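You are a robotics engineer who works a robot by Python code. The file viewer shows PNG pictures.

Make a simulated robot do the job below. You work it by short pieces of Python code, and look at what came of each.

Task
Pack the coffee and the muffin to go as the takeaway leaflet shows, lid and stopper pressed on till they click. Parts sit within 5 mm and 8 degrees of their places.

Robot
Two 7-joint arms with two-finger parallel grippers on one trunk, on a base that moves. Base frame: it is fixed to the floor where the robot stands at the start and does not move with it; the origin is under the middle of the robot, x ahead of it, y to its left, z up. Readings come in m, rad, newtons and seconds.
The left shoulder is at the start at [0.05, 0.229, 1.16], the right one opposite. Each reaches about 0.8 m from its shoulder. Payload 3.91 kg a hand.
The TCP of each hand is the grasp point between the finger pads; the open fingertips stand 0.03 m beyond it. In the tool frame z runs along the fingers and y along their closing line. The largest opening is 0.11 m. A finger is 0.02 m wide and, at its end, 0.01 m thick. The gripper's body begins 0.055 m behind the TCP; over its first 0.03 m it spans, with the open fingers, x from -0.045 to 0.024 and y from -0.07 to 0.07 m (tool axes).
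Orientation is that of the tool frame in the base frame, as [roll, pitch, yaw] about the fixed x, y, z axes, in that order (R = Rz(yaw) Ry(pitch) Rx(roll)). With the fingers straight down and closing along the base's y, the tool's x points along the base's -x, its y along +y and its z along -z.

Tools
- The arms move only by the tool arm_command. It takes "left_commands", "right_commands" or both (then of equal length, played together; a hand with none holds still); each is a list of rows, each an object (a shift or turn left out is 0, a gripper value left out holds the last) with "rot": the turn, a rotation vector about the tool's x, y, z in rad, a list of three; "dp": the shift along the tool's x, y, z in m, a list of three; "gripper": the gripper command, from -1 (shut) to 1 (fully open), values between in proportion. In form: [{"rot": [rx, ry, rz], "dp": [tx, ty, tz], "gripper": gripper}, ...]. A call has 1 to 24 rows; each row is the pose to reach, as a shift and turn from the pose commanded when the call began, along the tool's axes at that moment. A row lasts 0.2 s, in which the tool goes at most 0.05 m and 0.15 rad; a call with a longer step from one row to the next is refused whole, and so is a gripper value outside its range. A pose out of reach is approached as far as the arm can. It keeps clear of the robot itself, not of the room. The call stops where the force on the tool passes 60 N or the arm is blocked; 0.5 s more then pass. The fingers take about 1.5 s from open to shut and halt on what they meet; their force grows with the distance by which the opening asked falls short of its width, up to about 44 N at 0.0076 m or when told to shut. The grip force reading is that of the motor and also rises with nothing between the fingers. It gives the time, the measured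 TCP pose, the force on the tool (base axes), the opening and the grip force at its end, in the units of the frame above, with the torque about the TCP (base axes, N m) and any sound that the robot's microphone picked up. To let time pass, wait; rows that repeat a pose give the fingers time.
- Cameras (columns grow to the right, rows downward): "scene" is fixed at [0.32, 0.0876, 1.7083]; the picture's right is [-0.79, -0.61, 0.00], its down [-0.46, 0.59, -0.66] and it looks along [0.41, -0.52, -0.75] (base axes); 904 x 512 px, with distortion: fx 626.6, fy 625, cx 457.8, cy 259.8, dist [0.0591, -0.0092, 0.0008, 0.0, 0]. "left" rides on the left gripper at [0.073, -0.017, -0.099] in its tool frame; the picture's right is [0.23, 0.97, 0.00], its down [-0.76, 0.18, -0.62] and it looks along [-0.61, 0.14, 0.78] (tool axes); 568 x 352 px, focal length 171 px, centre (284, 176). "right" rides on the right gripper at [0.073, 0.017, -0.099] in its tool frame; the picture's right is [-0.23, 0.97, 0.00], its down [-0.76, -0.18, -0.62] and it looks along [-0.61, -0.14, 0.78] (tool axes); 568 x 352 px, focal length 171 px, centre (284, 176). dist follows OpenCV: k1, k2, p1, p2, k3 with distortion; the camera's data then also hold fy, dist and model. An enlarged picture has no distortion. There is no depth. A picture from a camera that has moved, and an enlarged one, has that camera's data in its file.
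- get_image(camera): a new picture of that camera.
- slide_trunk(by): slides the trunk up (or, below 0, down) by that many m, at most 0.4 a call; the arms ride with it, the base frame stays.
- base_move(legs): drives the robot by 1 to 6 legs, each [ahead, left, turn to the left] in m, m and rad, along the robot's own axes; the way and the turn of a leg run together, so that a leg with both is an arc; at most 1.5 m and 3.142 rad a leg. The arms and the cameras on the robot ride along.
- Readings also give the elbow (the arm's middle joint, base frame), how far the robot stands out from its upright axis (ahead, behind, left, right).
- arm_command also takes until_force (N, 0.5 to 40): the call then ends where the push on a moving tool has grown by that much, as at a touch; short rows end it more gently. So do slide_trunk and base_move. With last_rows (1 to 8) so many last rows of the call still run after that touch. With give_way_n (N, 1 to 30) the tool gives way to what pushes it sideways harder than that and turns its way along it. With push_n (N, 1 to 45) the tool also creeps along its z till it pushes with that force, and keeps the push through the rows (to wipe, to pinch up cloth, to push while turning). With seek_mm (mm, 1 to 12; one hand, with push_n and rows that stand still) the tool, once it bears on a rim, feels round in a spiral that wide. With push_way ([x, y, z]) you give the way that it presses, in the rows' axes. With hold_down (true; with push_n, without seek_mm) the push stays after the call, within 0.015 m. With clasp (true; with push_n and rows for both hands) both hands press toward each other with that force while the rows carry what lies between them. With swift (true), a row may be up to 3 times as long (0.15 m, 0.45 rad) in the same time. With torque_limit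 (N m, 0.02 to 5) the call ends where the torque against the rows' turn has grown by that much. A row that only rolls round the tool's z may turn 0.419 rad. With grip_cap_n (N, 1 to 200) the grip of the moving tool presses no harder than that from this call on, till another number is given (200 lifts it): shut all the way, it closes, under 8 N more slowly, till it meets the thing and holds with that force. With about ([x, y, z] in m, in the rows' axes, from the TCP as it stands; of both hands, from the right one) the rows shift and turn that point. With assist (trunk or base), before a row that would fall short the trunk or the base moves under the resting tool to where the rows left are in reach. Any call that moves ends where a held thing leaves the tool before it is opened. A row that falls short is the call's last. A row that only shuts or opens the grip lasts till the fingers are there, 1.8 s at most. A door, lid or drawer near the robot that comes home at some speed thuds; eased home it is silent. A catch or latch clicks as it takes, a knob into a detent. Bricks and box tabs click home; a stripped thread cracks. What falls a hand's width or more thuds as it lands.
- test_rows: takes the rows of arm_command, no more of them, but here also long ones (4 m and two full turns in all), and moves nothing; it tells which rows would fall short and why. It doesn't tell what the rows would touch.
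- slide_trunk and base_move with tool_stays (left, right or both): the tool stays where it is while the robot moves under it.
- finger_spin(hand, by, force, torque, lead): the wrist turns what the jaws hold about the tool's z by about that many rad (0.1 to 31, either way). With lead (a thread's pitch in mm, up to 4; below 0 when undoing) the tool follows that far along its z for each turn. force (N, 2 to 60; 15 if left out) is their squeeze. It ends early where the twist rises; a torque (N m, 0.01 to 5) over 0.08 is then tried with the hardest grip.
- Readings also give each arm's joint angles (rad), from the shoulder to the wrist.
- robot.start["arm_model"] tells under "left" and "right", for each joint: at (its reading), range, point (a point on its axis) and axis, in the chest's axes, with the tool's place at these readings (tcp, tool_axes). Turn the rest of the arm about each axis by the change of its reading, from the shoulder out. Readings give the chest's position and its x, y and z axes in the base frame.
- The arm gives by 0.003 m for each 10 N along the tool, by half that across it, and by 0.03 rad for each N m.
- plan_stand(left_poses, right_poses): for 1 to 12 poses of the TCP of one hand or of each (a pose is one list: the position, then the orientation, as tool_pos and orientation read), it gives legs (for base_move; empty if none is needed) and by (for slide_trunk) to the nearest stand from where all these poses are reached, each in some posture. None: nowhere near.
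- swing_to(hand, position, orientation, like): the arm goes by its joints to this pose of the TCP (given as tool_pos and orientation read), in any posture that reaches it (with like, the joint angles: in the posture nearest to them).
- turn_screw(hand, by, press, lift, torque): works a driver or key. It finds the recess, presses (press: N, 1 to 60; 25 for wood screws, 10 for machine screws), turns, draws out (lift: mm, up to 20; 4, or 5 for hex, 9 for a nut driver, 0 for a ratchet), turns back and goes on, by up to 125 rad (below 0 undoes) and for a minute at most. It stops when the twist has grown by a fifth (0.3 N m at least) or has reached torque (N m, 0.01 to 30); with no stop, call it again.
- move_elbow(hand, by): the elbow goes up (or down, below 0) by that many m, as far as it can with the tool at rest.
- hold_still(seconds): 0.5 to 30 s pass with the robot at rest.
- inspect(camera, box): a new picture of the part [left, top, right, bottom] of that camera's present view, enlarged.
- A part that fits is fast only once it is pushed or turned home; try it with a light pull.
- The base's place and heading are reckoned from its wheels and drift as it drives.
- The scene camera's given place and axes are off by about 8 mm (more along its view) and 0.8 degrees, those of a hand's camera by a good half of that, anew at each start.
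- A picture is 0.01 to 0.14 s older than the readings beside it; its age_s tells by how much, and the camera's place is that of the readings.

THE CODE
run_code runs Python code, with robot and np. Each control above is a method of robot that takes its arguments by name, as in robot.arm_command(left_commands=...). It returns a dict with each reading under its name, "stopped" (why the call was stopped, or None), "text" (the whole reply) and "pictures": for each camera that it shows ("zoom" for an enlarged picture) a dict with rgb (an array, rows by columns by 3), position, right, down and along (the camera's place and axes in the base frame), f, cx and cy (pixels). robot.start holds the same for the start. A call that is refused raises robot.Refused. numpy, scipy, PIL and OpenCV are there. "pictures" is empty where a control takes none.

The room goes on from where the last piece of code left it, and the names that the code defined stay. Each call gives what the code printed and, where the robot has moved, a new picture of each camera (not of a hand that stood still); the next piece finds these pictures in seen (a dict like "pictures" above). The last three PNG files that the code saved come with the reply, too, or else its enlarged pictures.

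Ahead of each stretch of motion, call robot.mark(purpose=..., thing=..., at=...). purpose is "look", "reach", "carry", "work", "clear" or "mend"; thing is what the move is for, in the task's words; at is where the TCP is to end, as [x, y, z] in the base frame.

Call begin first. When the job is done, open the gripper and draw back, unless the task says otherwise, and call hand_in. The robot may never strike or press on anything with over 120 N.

Request:
begin()

```text
The code runs in /workdir/runs/start0.
t: 0.0
left_tool_pos: [0.4097, -0.0714, 1.1283]
left_orientation: [-3.141, 0.001, -3.14]
left_force: [0.4, -0.3, -0.2]
left_moment: [0.0, 0.02, 0.0]
left_width: 0.1098
left_finger_force: 0.0
left_joint angles: [2.059, 0.023, -1.667, 1.384, -1.075, 1.585, -1.799]
left_elbow: [0.324, 0.2144, 1.3049]
right_tool_pos: [0.2746, -0.3803, 1.0933]
right_orientation: [3.142, 0.0, -3.14]
right_force: [0.1, -0.3, 0.3]
right_moment: [0.01, 0.02, -0.03]
right_width: 0.1102
right_finger_force: 0.1
right_joint angles: [0.756, 1.768, -0.354, 2.257, -1.192, 1.789, -2.52]
right_elbow: [0.0267, -0.5352, 1.2122]
trunk travel left (down, up): [-0.38, 0.123]
robot x, y, heading: [-0.0011, 0.0006, 0.002]
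stands out: [0.455, 0.295, 0.295, 0.603]
chest position: [-0.0, -0.0012, 1.1594]
chest axes: [[1.0, 0.0, 0.0], [0.0, 1.0, 0.0], [0.0, 0.0, 1.0]]
at 0 s; pictures: scene, right, left
```

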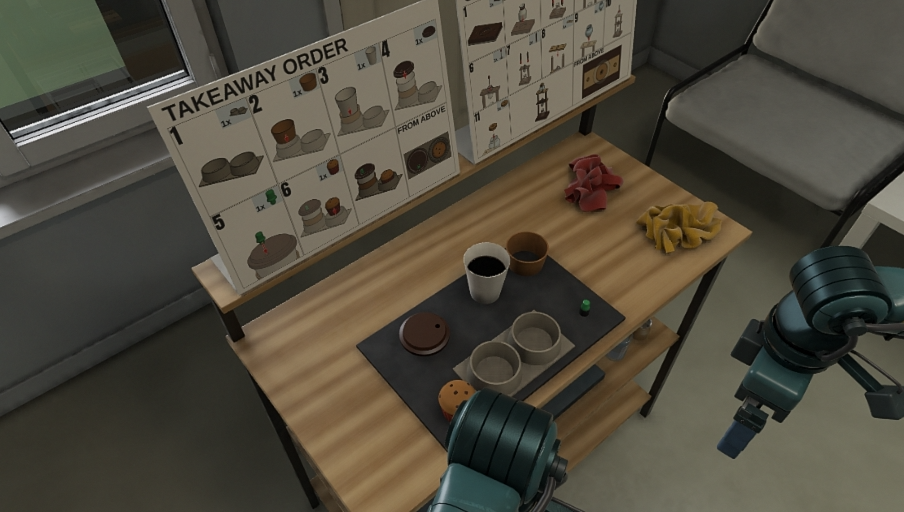

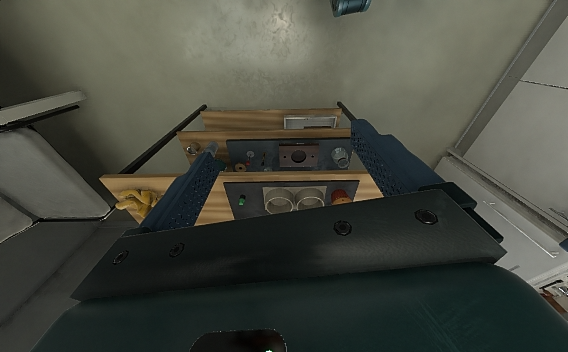

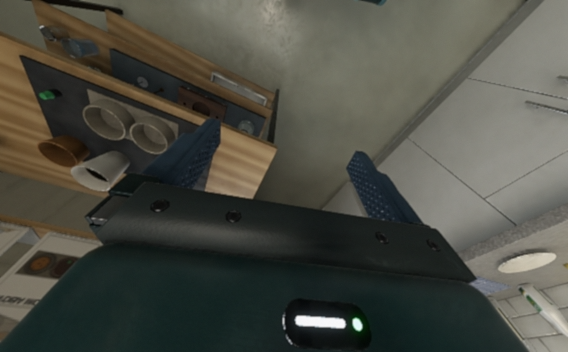

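```python
from PIL import Image
import json
def save(p,name):
    Image.fromarray(np.asarray(p['rgb']).astype(np.uint8)).save(name)
r=robot.inspect(camera="scene",box=[140,0,470,300])
z=r['pictures']['zoom']; print(z['rgb'].shape,{k:v for k,v in z.items() if k!='rgb'}); save(z,'a.png')
r=robot.inspect(camera="scene",box=[350,210,640,450])
z=r['pictures']['zoom']; save(z,'b.png')
print(r['text'])
print({k:v for k,v in robot.start.items() if k not in('pictures',)})
print({k:v for k,v in robot.start['pictures']['scene'].items() if k!='rgb'})
```

```text
(513, 904, 3) {'position': array([0.32  , 0.0876, 1.7083]), 'right': array([-0.7901, -0.613 ,  0.    ]), 'down': array([-0.4592,  0.5919, -0.6624]), 'along': array([ 0.4061, -0.5234, -0.7491]), 'f': 1076.6, 'cx': 710.6, 'cy': 443.6, 'age_s': 0.113}
2.14 times; it has an f, cx and cy of its own
{'stopped': None, 'text': 't: 0.0\nleft_tool_pos: [0.4097, -0.0714, 1.1283]\nleft_orientation: [-3.141, 0.001, -3.14]\nleft_force: [0.4, -0.3, -0.2]\nleft_moment: [0.0, 0.02, 0.0]\nleft_width: 0.1098\nleft_finger_force: 0.0\nleft_joint angles: [2.059, 0.023, -1.667, 1.384, -1.075, 1.585, -1.799]\nleft_elbow: [0.324, 0.2144, 1.3049]\nright_tool_pos: [0.2746, -0.3803, 1.0933]\nright_orientation: [3.142, 0.0, -3.14]\nright_force: [0.1, -0.3, 0.3]\nright_moment: [0.01, 0.02, -0.03]\nright_width: 0.1102\nright_finger_force: 0.1\nright_joint angles: [0.756, 1.768, -0.354, 2.257, -1.192, 1.789, -2.52]\nright_elbow: [0.0267, -0.5352, 1.2122]\ntrunk travel left (down, up): [-0.38, 0.123]\nrobot x, y, heading: [-0.0011, 0.0006, 0.002]\nstands out: [0.455, 0.295, 0.295, 0.603]\nchest position: [-0.0, -0.0012, 1.1594]\nchest axes: [[1.0, 0.0, 0.0], [0.0, 1.0, 0.0], [0.0, 0.0, 1.0]]', 't': 0.0, 'left_tool_pos': [0.4097, -0.0714, 1.1283], 'left_orientation':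 [-3.141, 0.001, -3.14], 'left_force': [0.4, -0.3, -0.2], 'left_moment': [0.0, 0.02, 0.0], 'left_width': 0.1098, 'left_finger_force': 0.0, 'left_joint angles': [2.059, 0.023, -1.667, 1.384, -1.075, 1.585, -1.799], 'left_elbow': [0.324, 0.2144, 1.3049], 'right_tool_pos': [0.2746, -0.3803, 1.0933], 'right_orientation': [3.142, 0.0, -3.14], 'right_force': [0.1, -0.3, 0.3], 'right_moment': [0.01, 0.02, -0.03], 'right_width': 0.1102, 'right_finger_force': 0.1, 'right_joint angles': [0.756, 1.768, -0.354, 2.257, -1.192, 1.789, -2.52], 'right_elbow': [0.0267, -0.5352, 1.2122], 'trunk travel left (down, up)': [-0.38, 0.123], 'robot x, y, heading': [-0.0011, 0.0006, 0.002], 'stands out': [0.455, 0.295, 0.295, 0.603], 'chest position': [-0.0, -0.0012, 1.1594], 'chest axes': [[1.0, 0.0, 0.0], [0.0, 1.0, 0.0], [0.0, 0.0, 1.0]], 'arm_model': {'left': {'at': [2.05966, 0.02234, -1.66749, 1.38387, -1.07547, 1.58406, -1.79943], 'range': [[-1.15192, 2.96706], [-0.40143, 2.56563], [-2.56563, 2.56563], [0.03491, 2.51327], [-2.86234, 2.86234], [-2.00713, 2.00713], [-3.00197, 3.00197]], 'point': [[0.05, 0.1646, 0.0], [0.05, 0.229, 0.0], [0.1321, 0.2311, 0.0437], [0.3249, 0.216, 0.1441], [0.3639, 0.1267, 0.1549], [0.4103, -0.072, 0.1577], [0.4103, -0.072, 0.1027]], 'axis': [[0.0, -1.0, 0.0], [-0.4697, 0.0, 0.8828], [-0.8826, -0.0223, -0.4696], [0.4656, 0.0965, -0.8797], [-0.2277, 0.9736, -0.0138], [0.9737, 0.2278, 0.0], [-0.0001, 0.0005, 1.0]], 'slides': [False, False, False, False, False, False, False], 'tcp': [0.4104, -0.0721, -0.0323], 'tool_axes': [[-1.0, -0.0011, -0.0001], [-0.0011, 1.0, -0.0005], [0.0001, -0.0005, -1.0]]}, 'right': {'at': [0.75573, 1.76715, -0.3543, 2.25706, -1.19258, 1.78879, -2.51938], 'range': [[-1.15192, 2.96706], [-0.40143, 2.56563], [-2.56563, 2.56563], [0.03491, 2.51327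], [-2.86234, 2.86234], [-2.00713, 2.00713], [-3.00197, 3.00197]], 'point': [[0.05, -0.1646, 0.0], [0.05, -0.229, 0.0], [0.0376, -0.3202, 0.0132], [0.0268, -0.5344, 0.0519], [0.1126, -0.4958, 0.0799], [0.2744, -0.3797, 0.1239], [0.2744, -0.3797, 0.0689]], 'axis': [[0.0, -1.0, 0.0], [-0.7278, 0.0, -0.6858], [-0.1338, -0.9808, 0.142], [-0.3782, 0.183, 0.9074], [0.7934, 0.5691, 0.216], [-0.5829, 0.8126, 0.0001], [-0.0003, -0.0001, -1.0]], 'slides': [False, False, False, False, False, False, False], 'tcp': [0.2744, -0.3797, -0.0661], 'tool_axes': [[-1.0, -0.0001, 0.0003], [-0.0001, 1.0, -0.0001], [-0.0003, -0.0001, -1.0]]}}}
{'position': array([0.32  , 0.0876, 1.7083]), 'right': array([-0.7901, -0.613 ,  0.    ]), 'down': array([-0.4592,  0.5919, -0.6624]), 'along': array([ 0.4061, -0.5234, -0.7491]), 'f': 626.6, 'cx': 457.8, 'cy': 259.8, 'fy': 625.0, 'dist': array([ 0.0591, -0.0092,  0.0008,  0.    ,  0.    ]), 'model': 'radial', 'age_s': 0.113}
at 0 s; pictures: a.png, b.png
```

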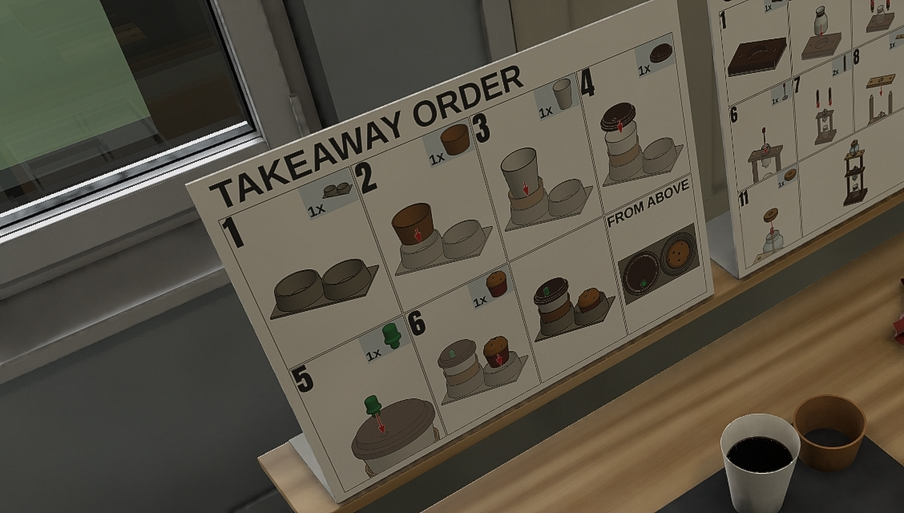

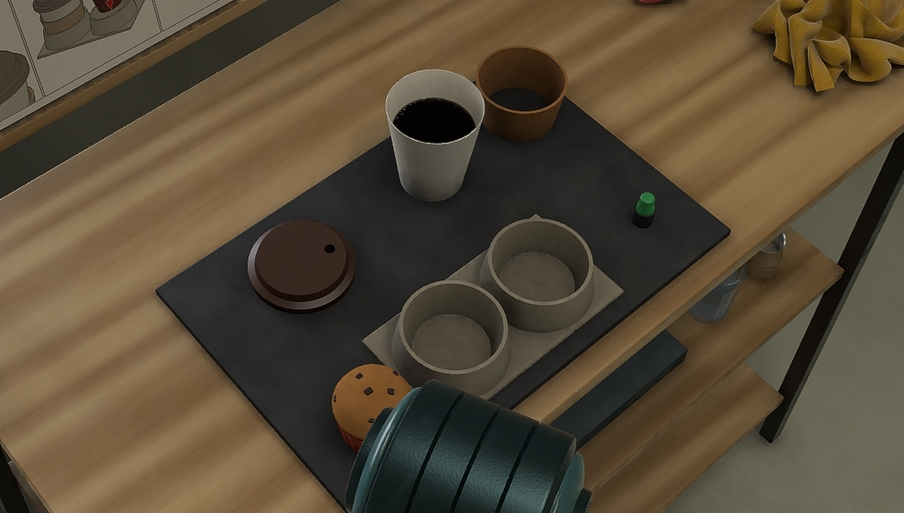

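```python
def zoom(cam,box,name=None):
    r=robot.inspect(camera=cam,box=box)
    z=r['pictures']['zoom']
    if name: save(z,name)
    return z
z=zoom('scene',[345,100,465,210],'a.png')
z=zoom('scene',[215,160,365,290],'b.png')
z=zoom('scene',[255,20,455,170],'c.png')
```

```text
at 0 s; pictures: a.png, b.png, c.png
```

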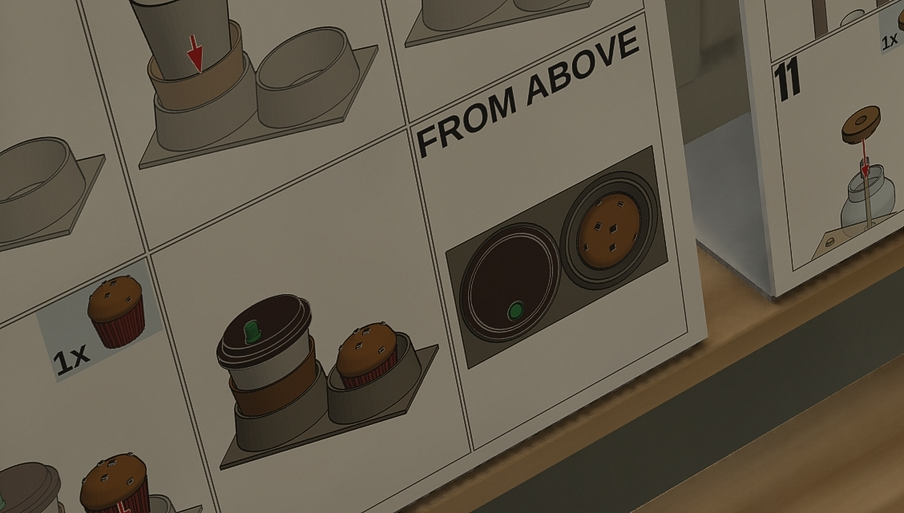

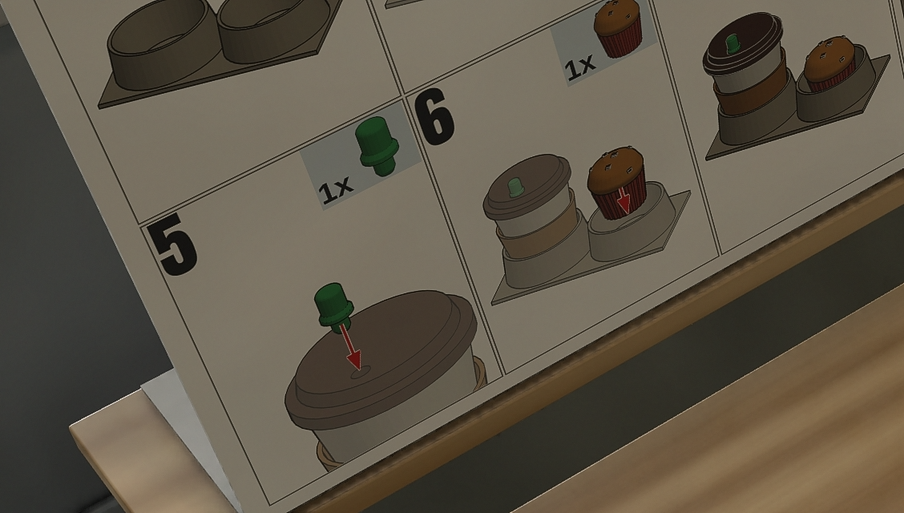

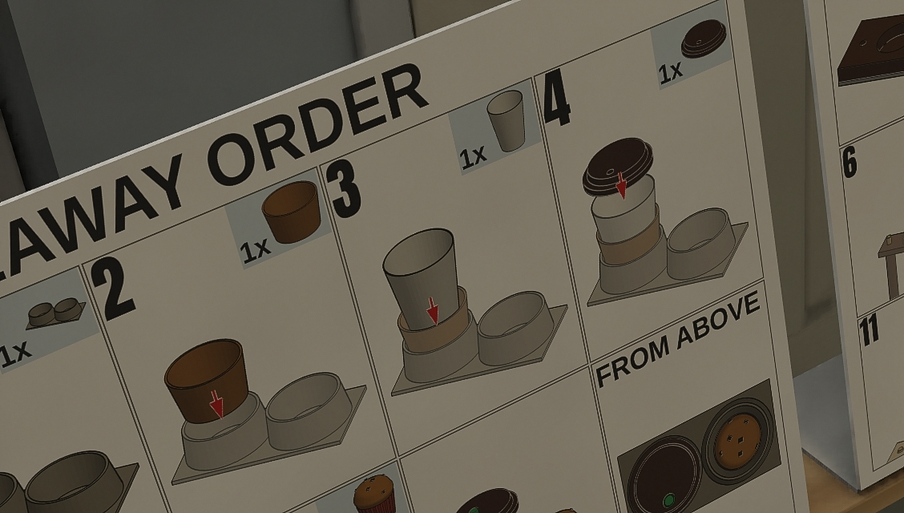

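```python
import cv2
z=zoom('scene',[395,120,465,185])
save(z,'a.png'); zA=z
zl=zoom('left',[10,50,210,200],'b.png')
zr=zoom('right',[210,150,380,230],'c.png')
for q in (zl,zr): print({k:v for k,v in q.items() if k!='rgb'})
```

```text
{'position': array([ 0.3375, -0.0892,  1.2256]), 'right': array([-2.281e-01,  9.736e-01,  2.000e-04]), 'down': array([0.7618, 0.1784, 0.6227]), 'along': array([ 0.6063,  0.1422, -0.7824]), 'f': 401.5, 'cx': 666.5, 'cy': 295.7, 'age_s': 0.118}
{'position': array([ 0.2024, -0.3624,  1.1938]), 'right': array([ 2.277e-01,  9.738e-01, -5.000e-04]), 'down': array([ 0.7615, -0.1778,  0.6233]), 'along': array([ 0.6069, -0.1423, -0.7819]), 'f': 571.6, 'cx': 247.2, 'cy': 129.2, 'age_s': 0.127}
at 0 s; pictures: a.png, b.png, c.png
```

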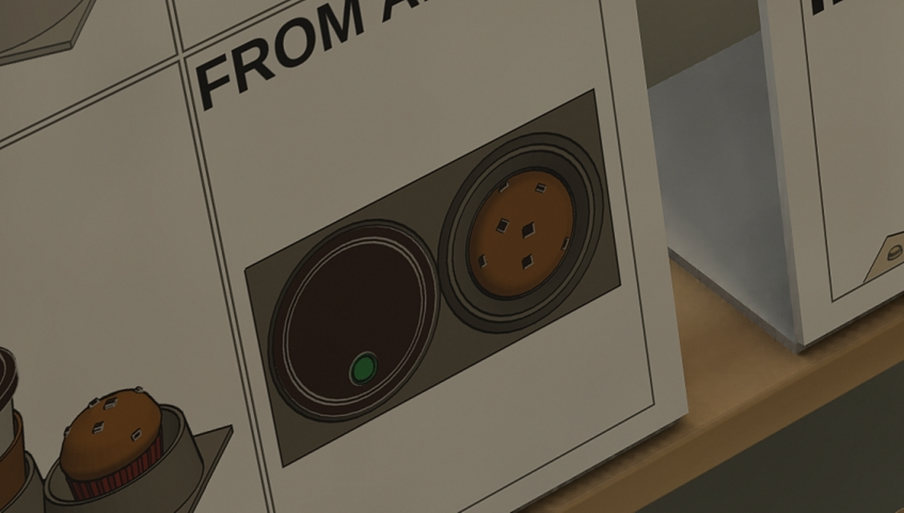

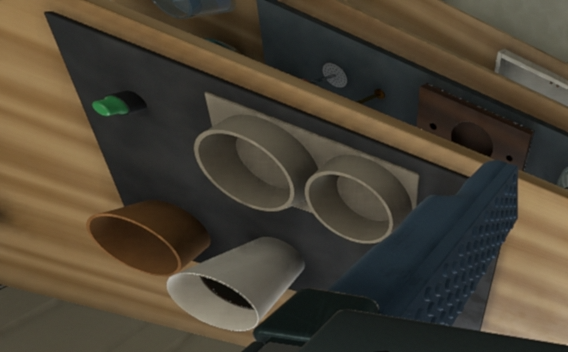

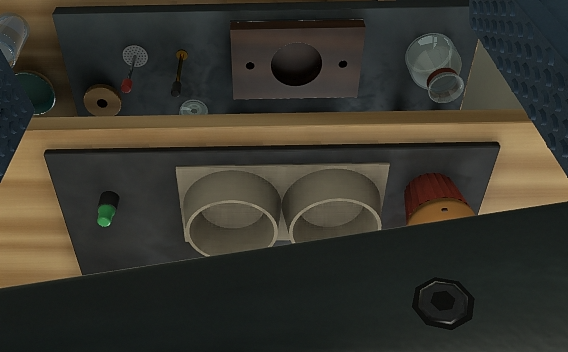

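```python
from scipy.spatial.transform import Rotation as Rot
from scipy.optimize import least_squares
def ray(p,u,v):
    if 'dist' in p:
        K=np.array([[p['f'],0,p['cx']],[0,p['fy'],p['cy']],[0,0,1]])
        x,y=cv2.undistortPoints(np.array([[[u,v]]],float),K,np.array(p['dist']))[0,0]
    else:
        x=(u-p['cx'])/p['f']; y=(v-p['cy'])/p['f']
    d=np.array(p['along'])+x*np.array(p['right'])+y*np.array(p['down'])
    return np.array(p['position']),d/np.linalg.norm(d)
def proj(p,X):
    X=np.atleast_2d(X)-np.array(p['position'])
    M=np.linalg.inv(np.array([p['right'],p['down'],p['along']]).T)
    c=X@M.T
    x=c[:,0]/c[:,2];y=c[:,1]/c[:,2]
    if 'dist' in p:
        k1,k2,p1,p2,k3=p['dist'];r2=x*x+y*y;s=1+k1*r2+k2*r2**2+k3*r2**3
        x,y=x*s+2*p1*x*y+p2*(r2+2*x*x),y*s+p1*(r2+2*y*y)+2*p2*x*y
    return np.c_[p['cx']+p['f']*x,p['cy']+p.get('fy',p['f'])*y]
def onz(p,u,v,z):
    o,d=ray(p,u,v);return o+d*(z-o[2])/d[2]
def tri(*obs):
    A=np.zeros((3,3));b=np.zeros(3);R=[]
    for p,u,v in obs:
        o,d=ray(p,u,v);M=np.eye(3)-np.outer(d,d);A+=M;b+=M@o;R.append((o,M))
    X=np.linalg.solve(A,b)
    return X,[round(float(np.linalg.norm(M@(X-o))),4) for o,M in R]
np.set_printoptions(precision=4,suppress=True)
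s1=zoom('scene',[430,290,630,410],'a.png')
s2=zoom('scene',[430,220,600,320],'b.png')
s3=zoom('scene',[350,300,500,430],'c.png')
# rectified plan
src=np.float32([[245,269],[594,89],[621,285],[283,467]]);dst=np.float32([[0,0],[800,0],[800,400],[0,400]])
H=cv2.getPerspectiveTransform(src,dst)
print(cv2.perspectiveTransform(np.float32([[[364,368],[354,320],[521,232]]]),H))
plan=cv2.warpPerspective(zA['rgb'],H,(800,400))
```

```text
[[[207.3611 295.3903]
  [204.235  196.0485]
  [593.1965 196.0745]]]
at 0 s; pictures: a.png, b.png, c.png
```

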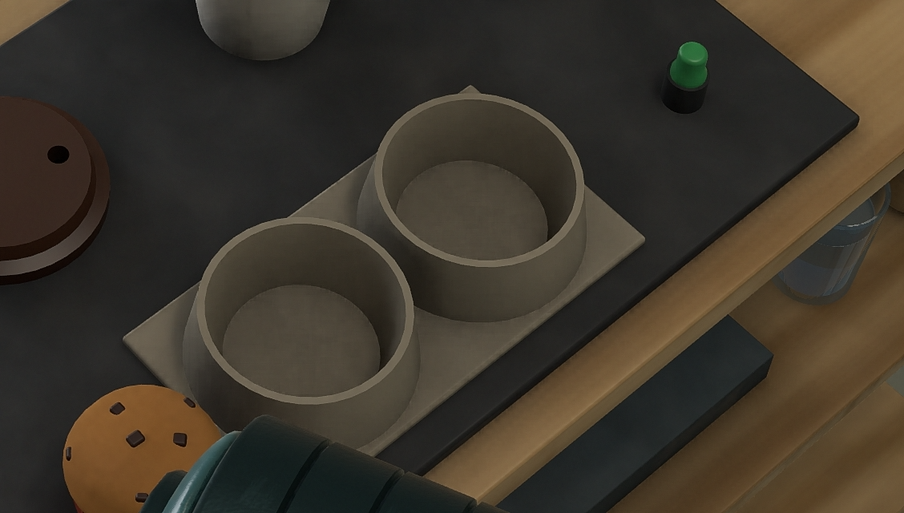

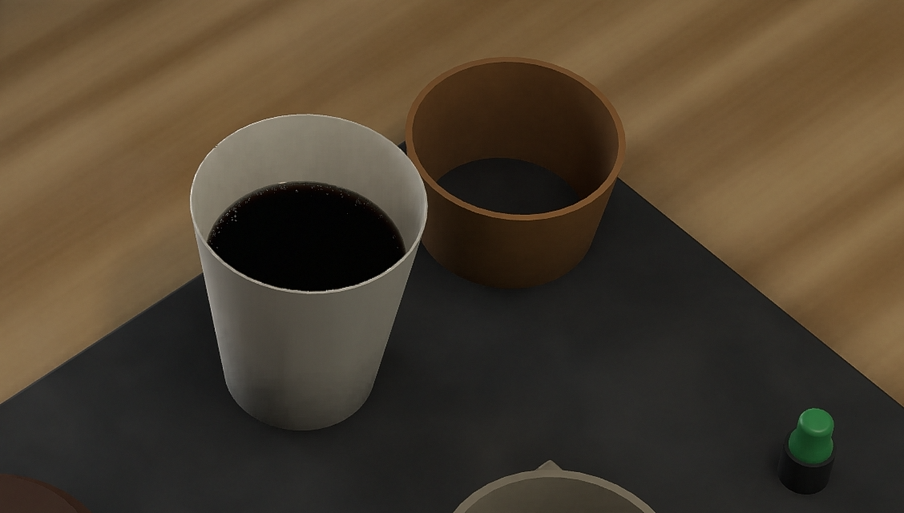

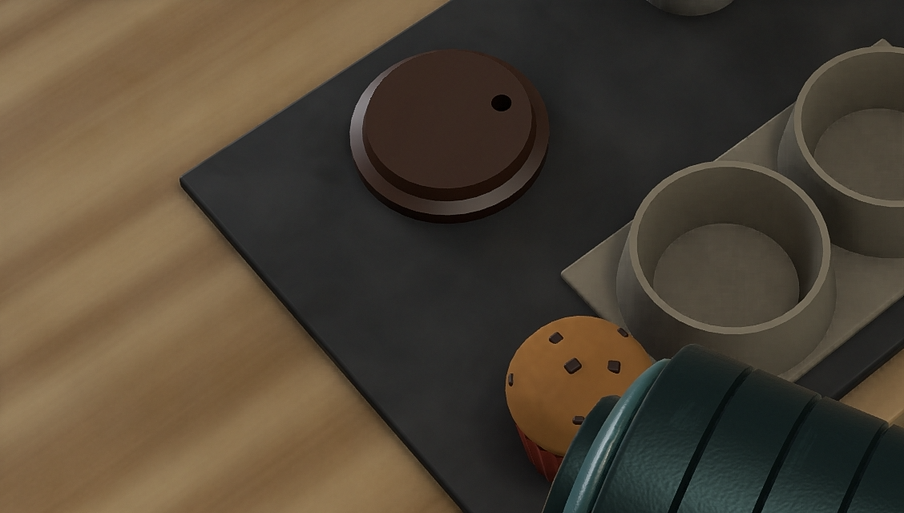

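```python
print('matcorner',tri((s1,857,116),(zl,46,14),(zr,45,153)))
print('traycorner',tri((s1,644,238),(zl,205,93),(zr,176,167)))
print('stoppertop',tri((s1,692,51),(zl,99,107),(zr,104,219)))
print('pocketR',tri((s1,480,180),(zl,244,168),(zr,231,229)))
print('pocketL',tri((s1,305,310),(zl,349,206),(zr,335,226)))
print('traycorner2',tri((zl,418,173),(zr,389,164)))
print('cup',tri((s2,309,203),(zl,212,301)))
print('sleeve',tri((s2,516,138),(zl,135,243)))
z=zoom('left',[20,70,130,140],'a.png');zl1=z
z=zoom('left',[70,85,190,165],'b.png');zl2=z
z=zoom('left',[30,125,140,195],'c.png');zl3=z
```

```text
matcorner (array([ 0.4927, -0.6221,  0.7946]), [0.0032, 0.006, 0.0036])
traycorner (array([ 0.5295, -0.5071,  0.8035]), [0.0043, 0.0066, 0.0033])
stoppertop (array([ 0.5548, -0.5827,  0.829 ]), [0.0039, 0.0066, 0.0035])
pocketR (array([ 0.5852, -0.4687,  0.8373]), [0.0049, 0.0079, 0.0039])
pocketL (array([ 0.6038, -0.3759,  0.8387]), [0.0062, 0.0071, 0.0027])
traycorner2 (array([ 0.5639, -0.3145,  0.8077]), [0.0054, 0.0054])
cup (array([ 0.7318, -0.524 ,  0.8759]), [0.0021, 0.0021])
sleeve (array([ 0.7176, -0.6417,  0.8184]), [0.0013, 0.0013])
at 0 s; pictures: a.png, b.png, c.png
```

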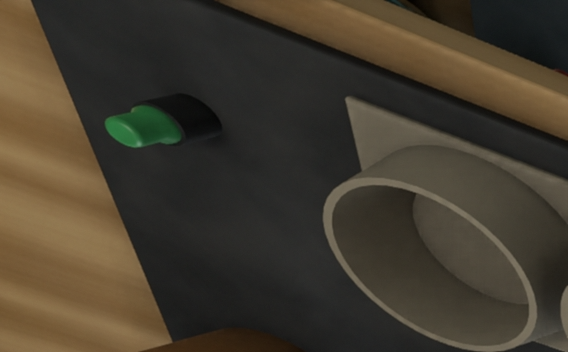

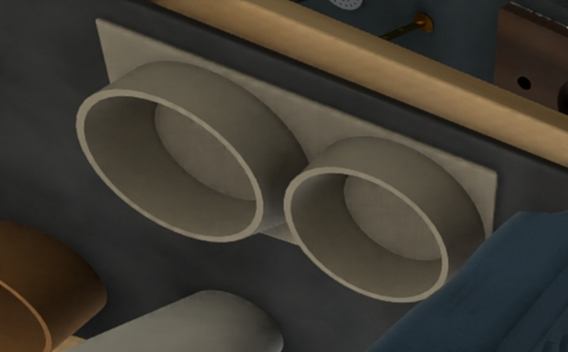

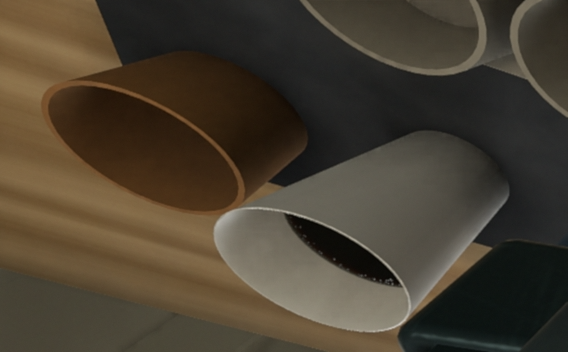

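```python
g1=zoom('scene',[690,370,830,470],'a.png')
g2=zoom('right',[140,100,440,240],'b.png')
g3=zoom('left',[130,100,430,240],'c.png')
```

```text
at 0 s; pictures: a.png, b.png, c.png
```

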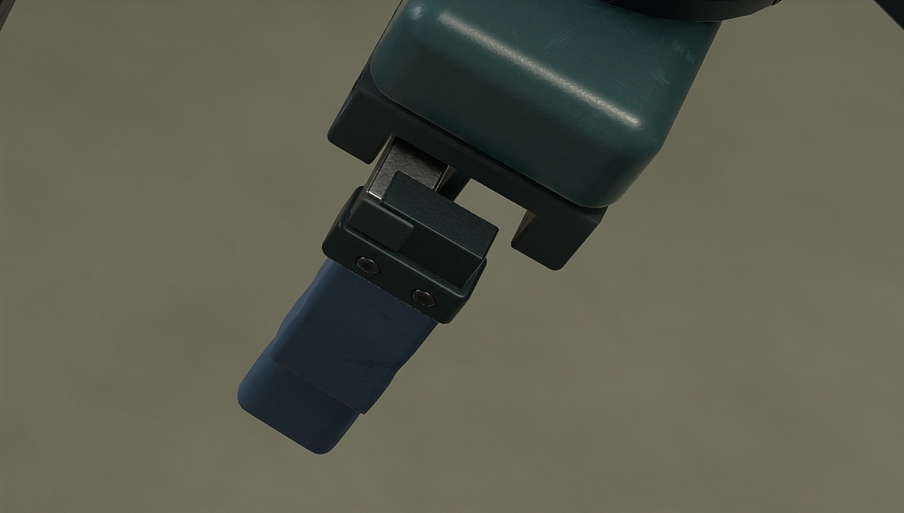

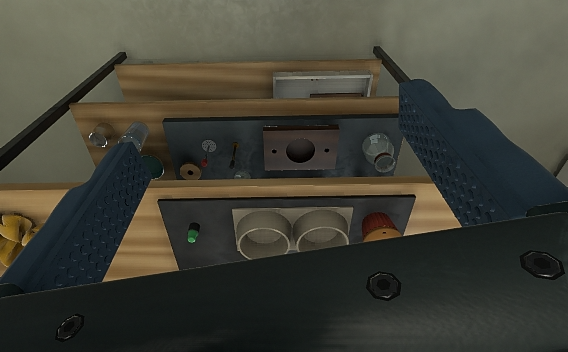

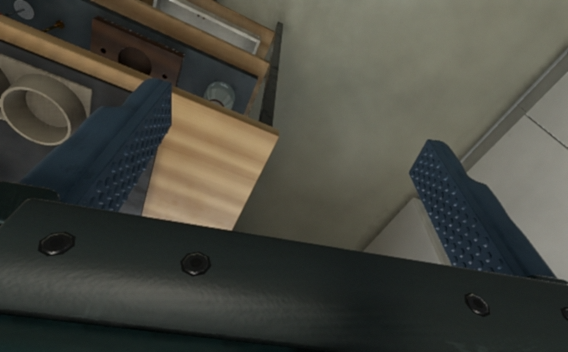

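```python
def Rof(o): return Rot.from_euler('xyz',o).as_matrix()
st=robot.start
def pose(r,h): return np.array(r[h+'_tool_pos']),Rof(r[h+'_orientation'])
def overlay(p,polys,name,scale=1,cols=None):
    im=np.ascontiguousarray(np.asarray(p['rgb']).astype(np.uint8))
    if scale!=1: im=cv2.resize(im,None,fx=scale,fy=scale,interpolation=cv2.INTER_CUBIC)
    else: im=im.copy()
    for i,P in enumerate(polys):
        uv=(proj(p,P)+0.0)*scale+ (scale-1)/2
        c=(255,255,0) if cols is None else cols[i]
        if len(uv)==1: cv2.drawMarker(im,tuple(int(round(a)) for a in uv[0]),c,cv2.MARKER_CROSS,9,1)
        else: cv2.polylines(im,[np.round(uv*16).astype(np.int32)],True,c,1,cv2.LINE_AA,4)
    Image.fromarray(im).save(name)
def fingers(r,h):
    t,R=pose(r,h);w=r[h+'_width']/2;out=[]
    for s in(1,-1):
        out.append(t+np.array([[.01,s*w,.03],[-.01,s*w,.03],[-.01,s*w,-.03],[.01,s*w,-.03]])@R.T)
        out.append(t+np.array([[.01,s*w,.03],[-.01,s*w,.03],[-.01,s*(w+.01),.03],[.01,s*(w+.01),.03]])@R.T)
    return out
overlay(g1,fingers(st,'right'),'a.png')
overlay(g2,fingers(st,'right'),'b.png',2)
overlay(g3,fingers(st,'left'),'c.png',2)
```

```text
at 0 s; pictures: a.png, b.png, c.png
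```

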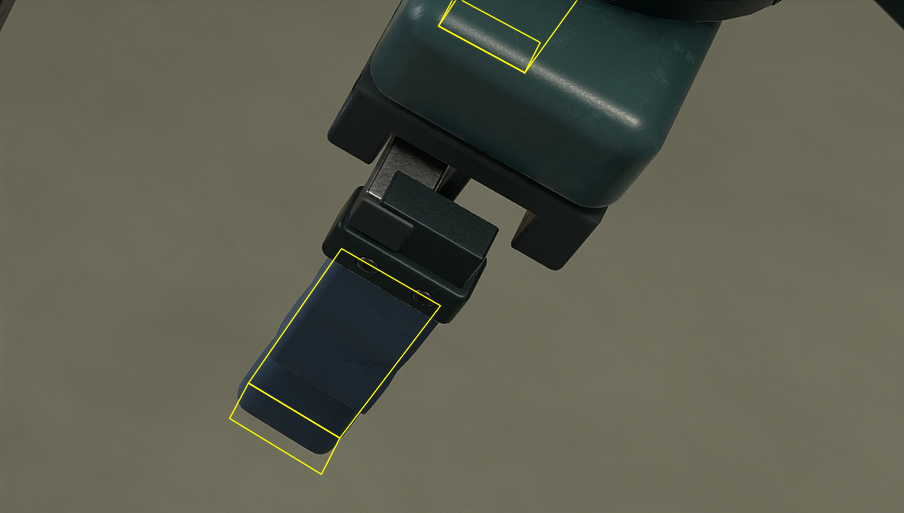

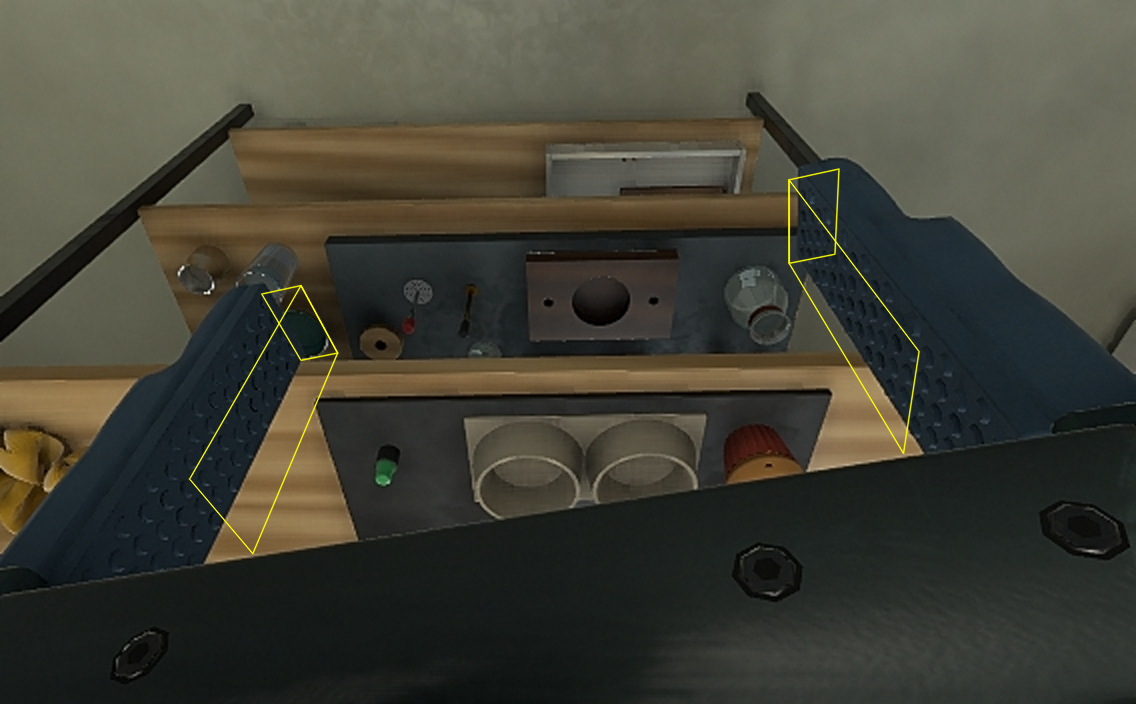

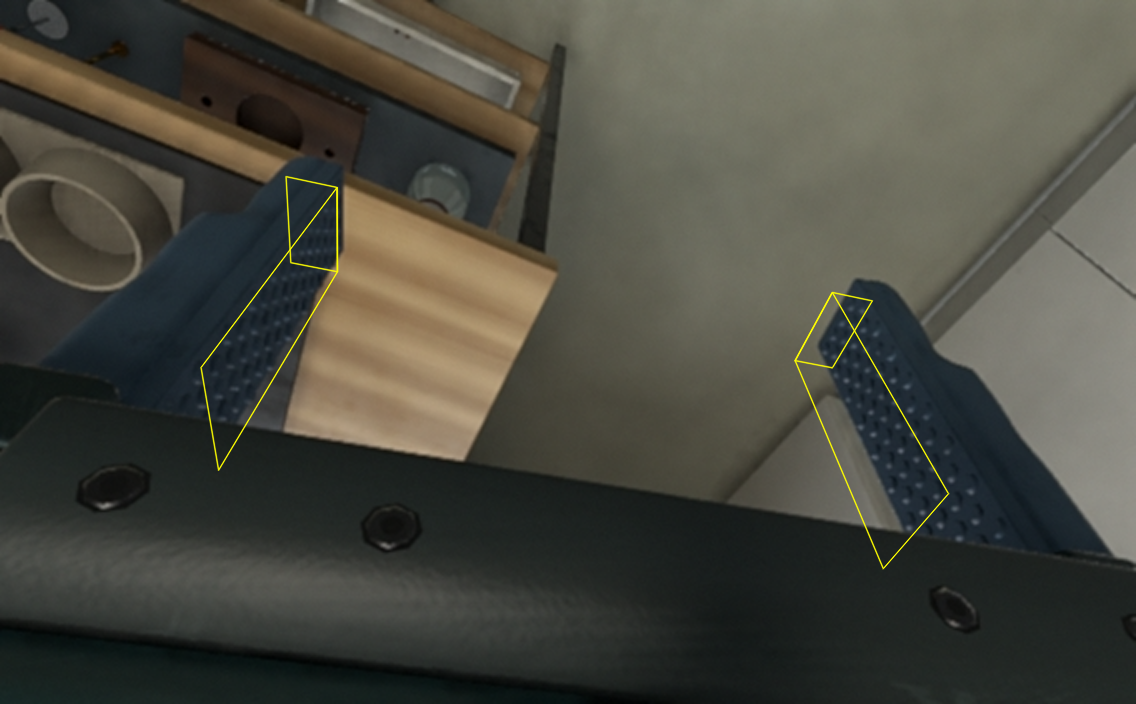

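```python
S0=st['pictures']['scene'];R0=st['pictures']['right'];L0=st['pictures']['left']
print('table FR',tri((S0,751,232),(R0,100,177)))
print('foot FR',tri((S0,645,416),(g2,122,53)),onz(g2,122,53,0),onz(S0,645,416,0))
print('foot FL',tri((g2,377,47),(g3,280,22)),onz(g2,377,47,0),onz(g3,280,22,0))
print('shelf1 FR',tri((S0,678,333),(g2,69,104)))
print('shelf2 FR',tri((S0,651,395),(g2,114,65)))
for z in (0.77,0.78,0.79):
    print(z,'FL',onz(g3,278,136,z),'FR',onz(S0,751,232,z),onz(R0,100,177,z),'BL',onz(S0,229,338,z))
    print('  lid',onz(s3,448,119,z+0.025),'muffin',onz(s3,580,380,z+0.06))
import math
hd=math.radians(-10.5)
def P(x,y,z,yaw=0): return [x,y,z,math.pi,0,math.pi+hd+yaw]
r=robot.plan_stand(right_poses=[P(.718,-.642,.83),P(.732,-.524,.88),P(.732,-.524,1.0),P(.604,-.376,1.0),P(.604,-.376,.86),P(.555,-.583,.84)],left_poses=[P(.77,-.35,.82),P(.604,-.376,.95),P(.61,-.27,.85),P(.585,-.469,.86)])
print(r['text'])
```

```text
table FR (array([ 0.3971, -0.9876,  0.7824]), [0.0031, 0.0031])
foot FR (array([ 0.4328, -1.0075, -0.0876]), [0.0034, 0.0034]) [ 0.4148 -0.9606  0.    ] [ 0.4294 -0.957   0.    ]
foot FL (array([ 0.5972, -0.0744, -0.0116]), [0.007, 0.007]) [ 0.5997 -0.0803  0.    ] [ 0.5886 -0.0711  0.    ]
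shelf1 FR (array([ 0.446 , -1.0081,  0.345 ]), [0.006, 0.006])
shelf2 FR (array([ 0.4371, -0.9799,  0.0682]), [0.0073, 0.0073])
0.77 FL [ 0.5934 -0.0515  0.77  ] FR [ 0.3997 -0.998   0.77  ] [ 0.4021 -1.0112  0.77  ] BL [ 1.0371 -0.1699  0.77  ]
  lid [ 0.7604 -0.3827  0.795 ] muffin [ 0.6216 -0.3002  0.83  ]
0.78 FL [ 0.5878 -0.0523  0.78  ] FR [ 0.3988 -0.9864  0.78  ] [ 0.3974 -0.9959  0.78  ] BL [ 1.0294 -0.1672  0.78  ]
  lid [ 0.7556 -0.3776  0.805 ] muffin [ 0.6182 -0.2958  0.84  ]
0.79 FL [ 0.5822 -0.0531  0.79  ] FR [ 0.398  -0.9748  0.79  ] [ 0.3927 -0.9806  0.79  ] BL [ 1.0218 -0.1644  0.79  ]
  lid [ 0.7508 -0.3724  0.815 ] muffin [ 0.6148 -0.2914  0.85  ]
legs: [[0.225, -0.375, 0.0], [0.0, 0.0, -0.262]]
by: 0.1
at 0 s; pictures: scene
```

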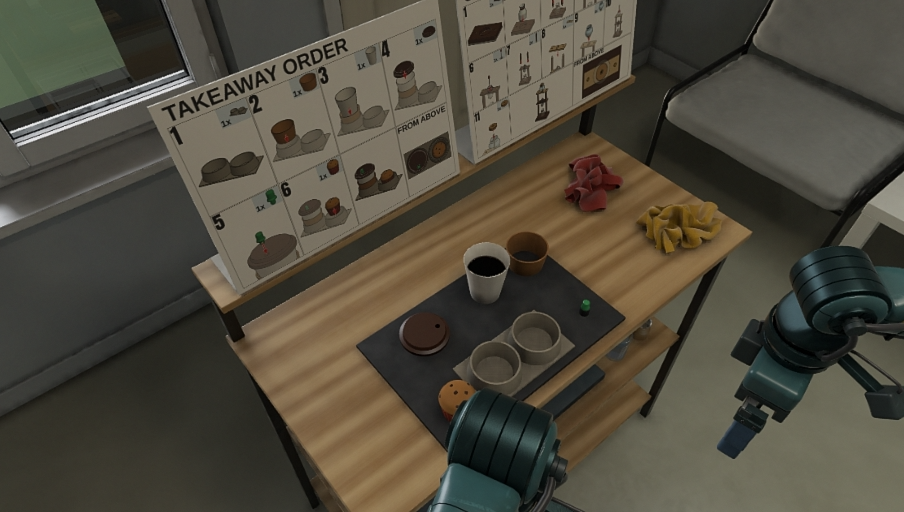

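```python
print('white table',onz(S0,862,207,0.45),onz(S0,862,207,0.6),onz(S0,826,246,0))
hd=math.radians(-11.5)
F=np.array([math.cos(hd),math.sin(hd),0]);Lv=np.array([-math.sin(hd),math.cos(hd),0])
goal=0.255*F-0.32*Lv
th=hd
V=np.array([[math.sin(th)/th,-(1-math.cos(th))/th],[(1-math.cos(th))/th,math.sin(th)/th]])
ab=np.linalg.solve(V,goal[:2]);print(goal,ab)
tcp=goal+0.2746*F-0.3803*Lv+[0,0,1.0933]
robot.mark(purpose="reach",thing="cup sleeve",at=[float(a) for a in tcp])
r=robot.base_move(legs=[[float(ab[0]),float(ab[1]),float(th)]])
print(r['text']);cur=r
```

```text
white table [ 0.2215 -1.6513  0.45  ] [ 0.2332 -1.444   0.6   ] [ 0.2279 -1.9822  0.    ]
[ 0.1861 -0.3644  0.    ] [ 0.222  -0.3445]
t: 3.6
left_tool_pos: [0.571, -0.5093, 1.1279]
left_orientation: [3.141, 0.001, 2.944]
left_force: [-0.6, -0.2, -0.3]
left_moment: [-0.01, 0.0, -0.01]
left_width: 0.1098
left_finger_force: 0.1
left_joint angles: [2.059, 0.023, -1.667, 1.384, -1.075, 1.585, -1.799]
left_elbow: [0.5463, -0.2103, 1.3036]
right_tool_pos: [0.3785, -0.7844, 1.0947]
right_orientation: [-3.141, 0.0, 2.942]
right_force: [0.0, -0.2, -0.9]
right_moment: [-0.02, 0.0, -0.01]
right_width: 0.1102
right_finger_force: 0.1
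right_joint angles: [0.756, 1.768, -0.354, 2.257, -1.192, 1.789, -2.52]
right_elbow: [0.1031, -0.8868, 1.2124]
trunk travel left (down, up): [-0.38, 0.123]
robot x, y, heading: [0.1804, -0.3595, -0.2]
stands out: [0.455, 0.295, 0.295, 0.602]
chest position: [0.1831, -0.3573, 1.1606]
chest axes: [[0.9803, -0.1976, 0.0004], [0.1976, 0.9803, -0.0004], [-0.0003, 0.0005, 1.0]]
at 4 s; pictures: scene, right, left
```

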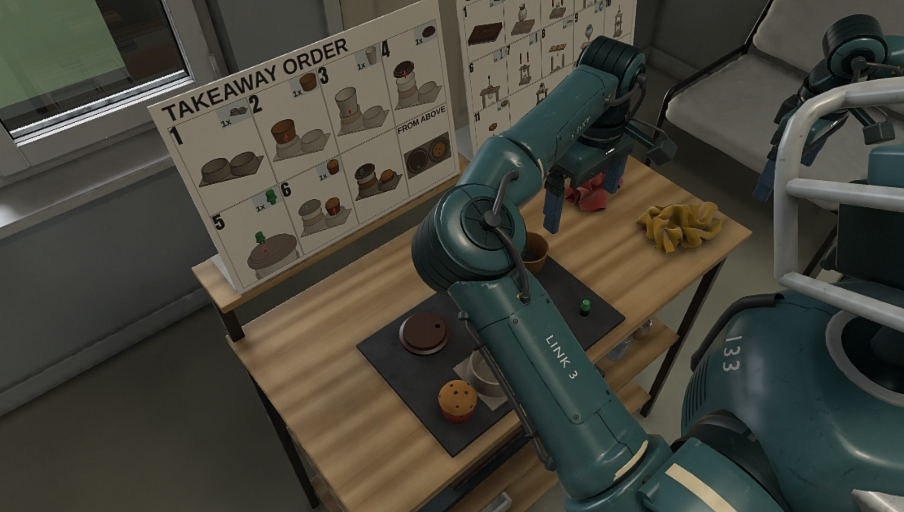

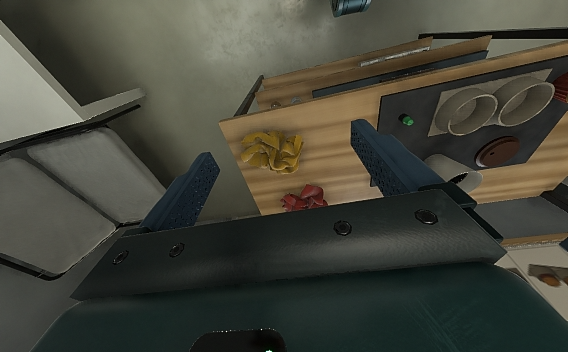

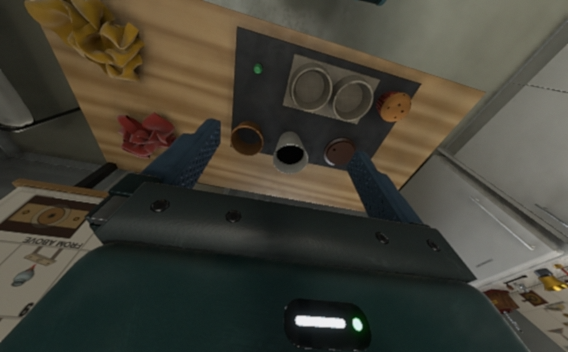

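```python
c1=cur
S1=seen['scene'];R1=seen['right'];L1=seen['left']
l1a=zoom('left',[275,45,395,130],'a.png')
l1b=zoom('left',[222,112,322,178],'b.png')
l1c=zoom('left',[222,20,322,82],'c.png')
l1d=zoom('left',[315,120,405,176])
l1e=zoom('left',[350,72,440,128])
def up(p,name,s=2):
    Image.fromarray(cv2.resize(np.asarray(p['rgb']).astype(np.uint8),None,fx=s,fy=s,interpolation=cv2.INTER_CUBIC)).save(name)
up(l1a,'a.png');up(l1b,'b.png');up(l1c,'c.png')
print(l1a['f'],l1b['f'],l1d['f'])
```

```text
708.5 912.5 1075.4
at 4 s; pictures: a.png, b.png, c.png
```

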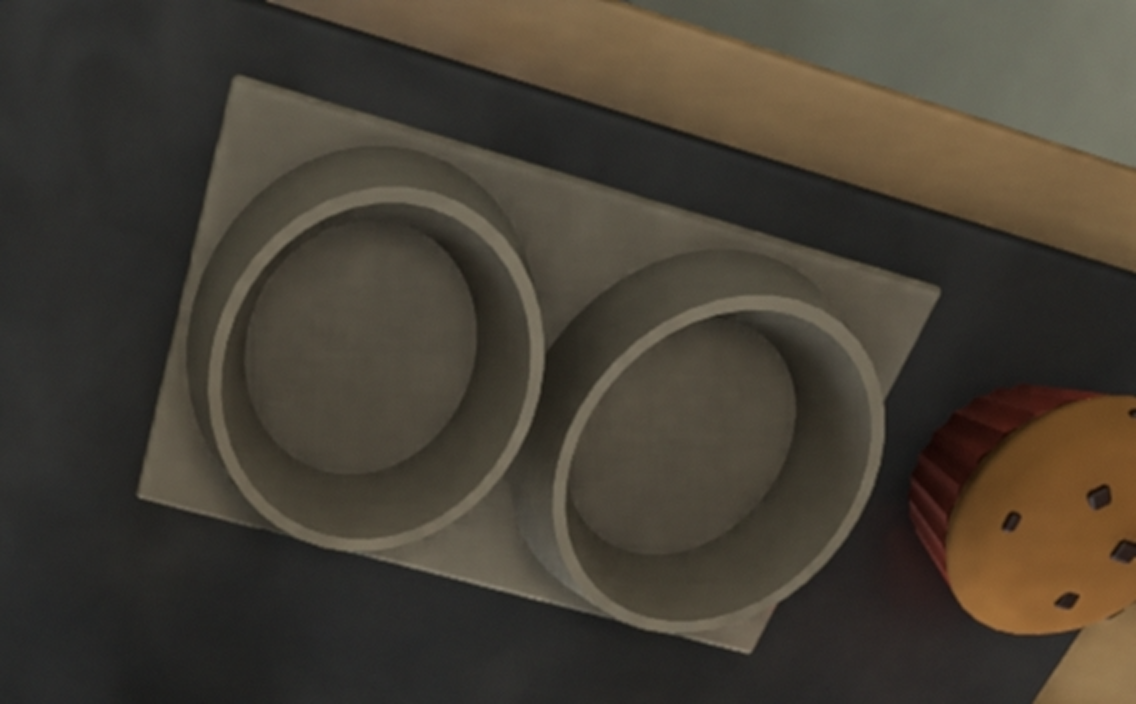

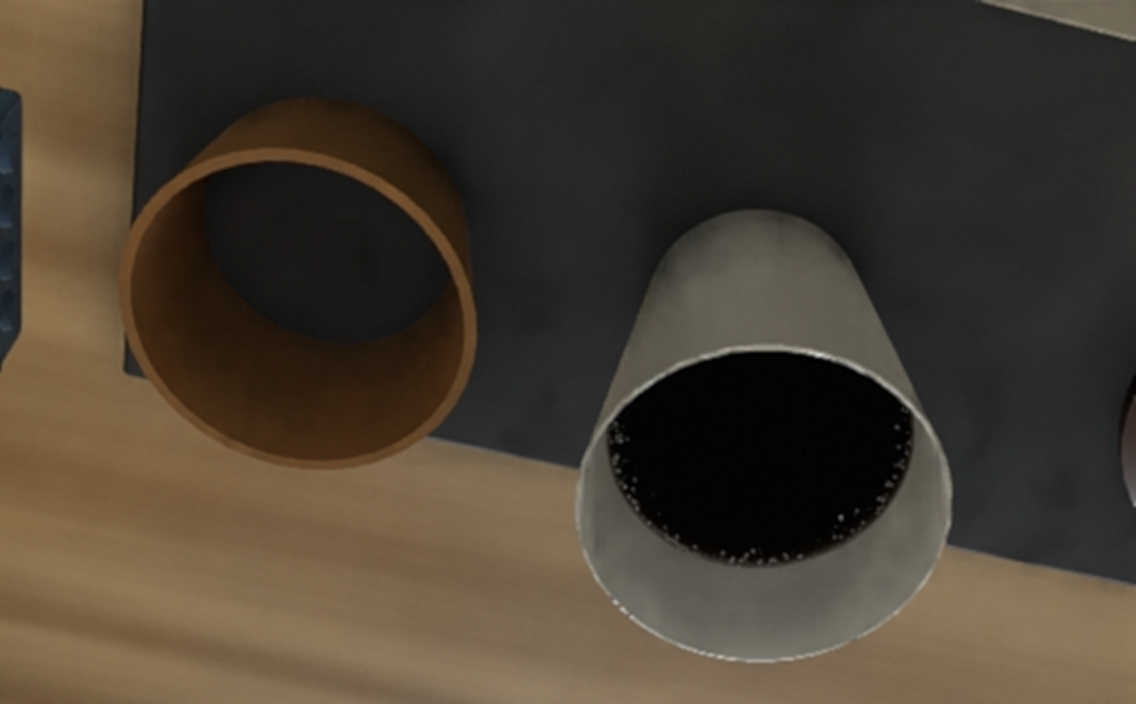

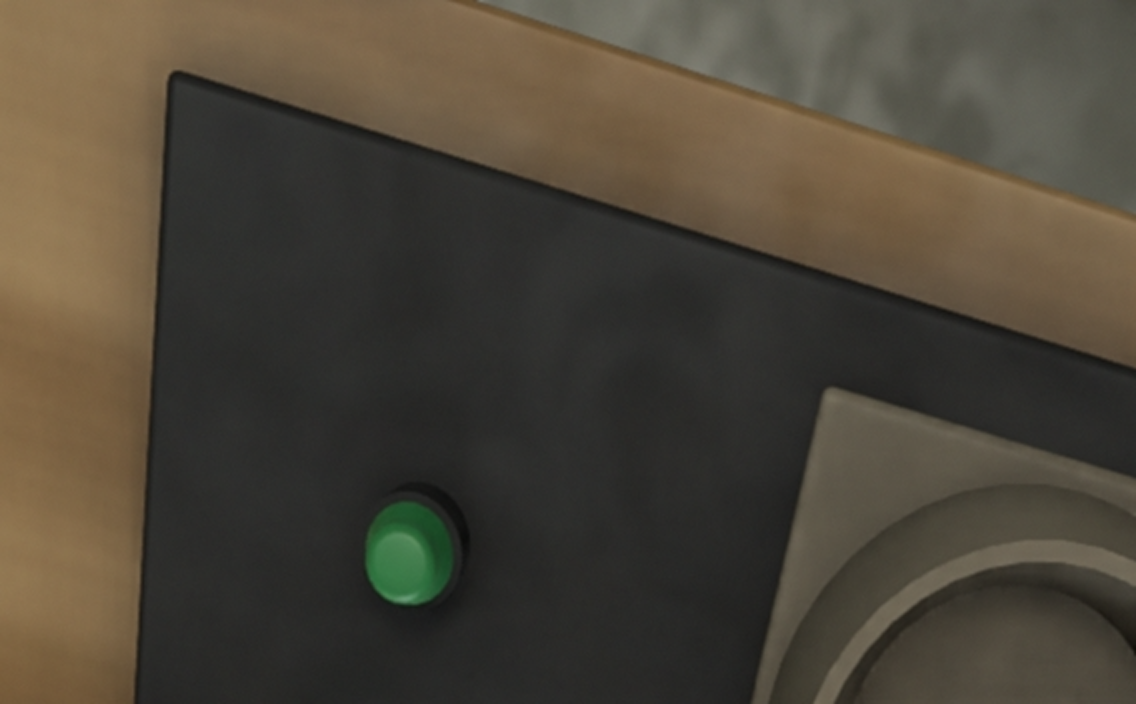

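```python
r1a=zoom('right',[420,62,568,145])
r1b=zoom('right',[370,85,460,141])
r1c=zoom('right',[415,125,535,200])
up(l1d,'a.png');up(l1e,'b.png');up(r1a,'c.png')
```

```text
at 4 s; pictures: a.png, b.png, c.png
```

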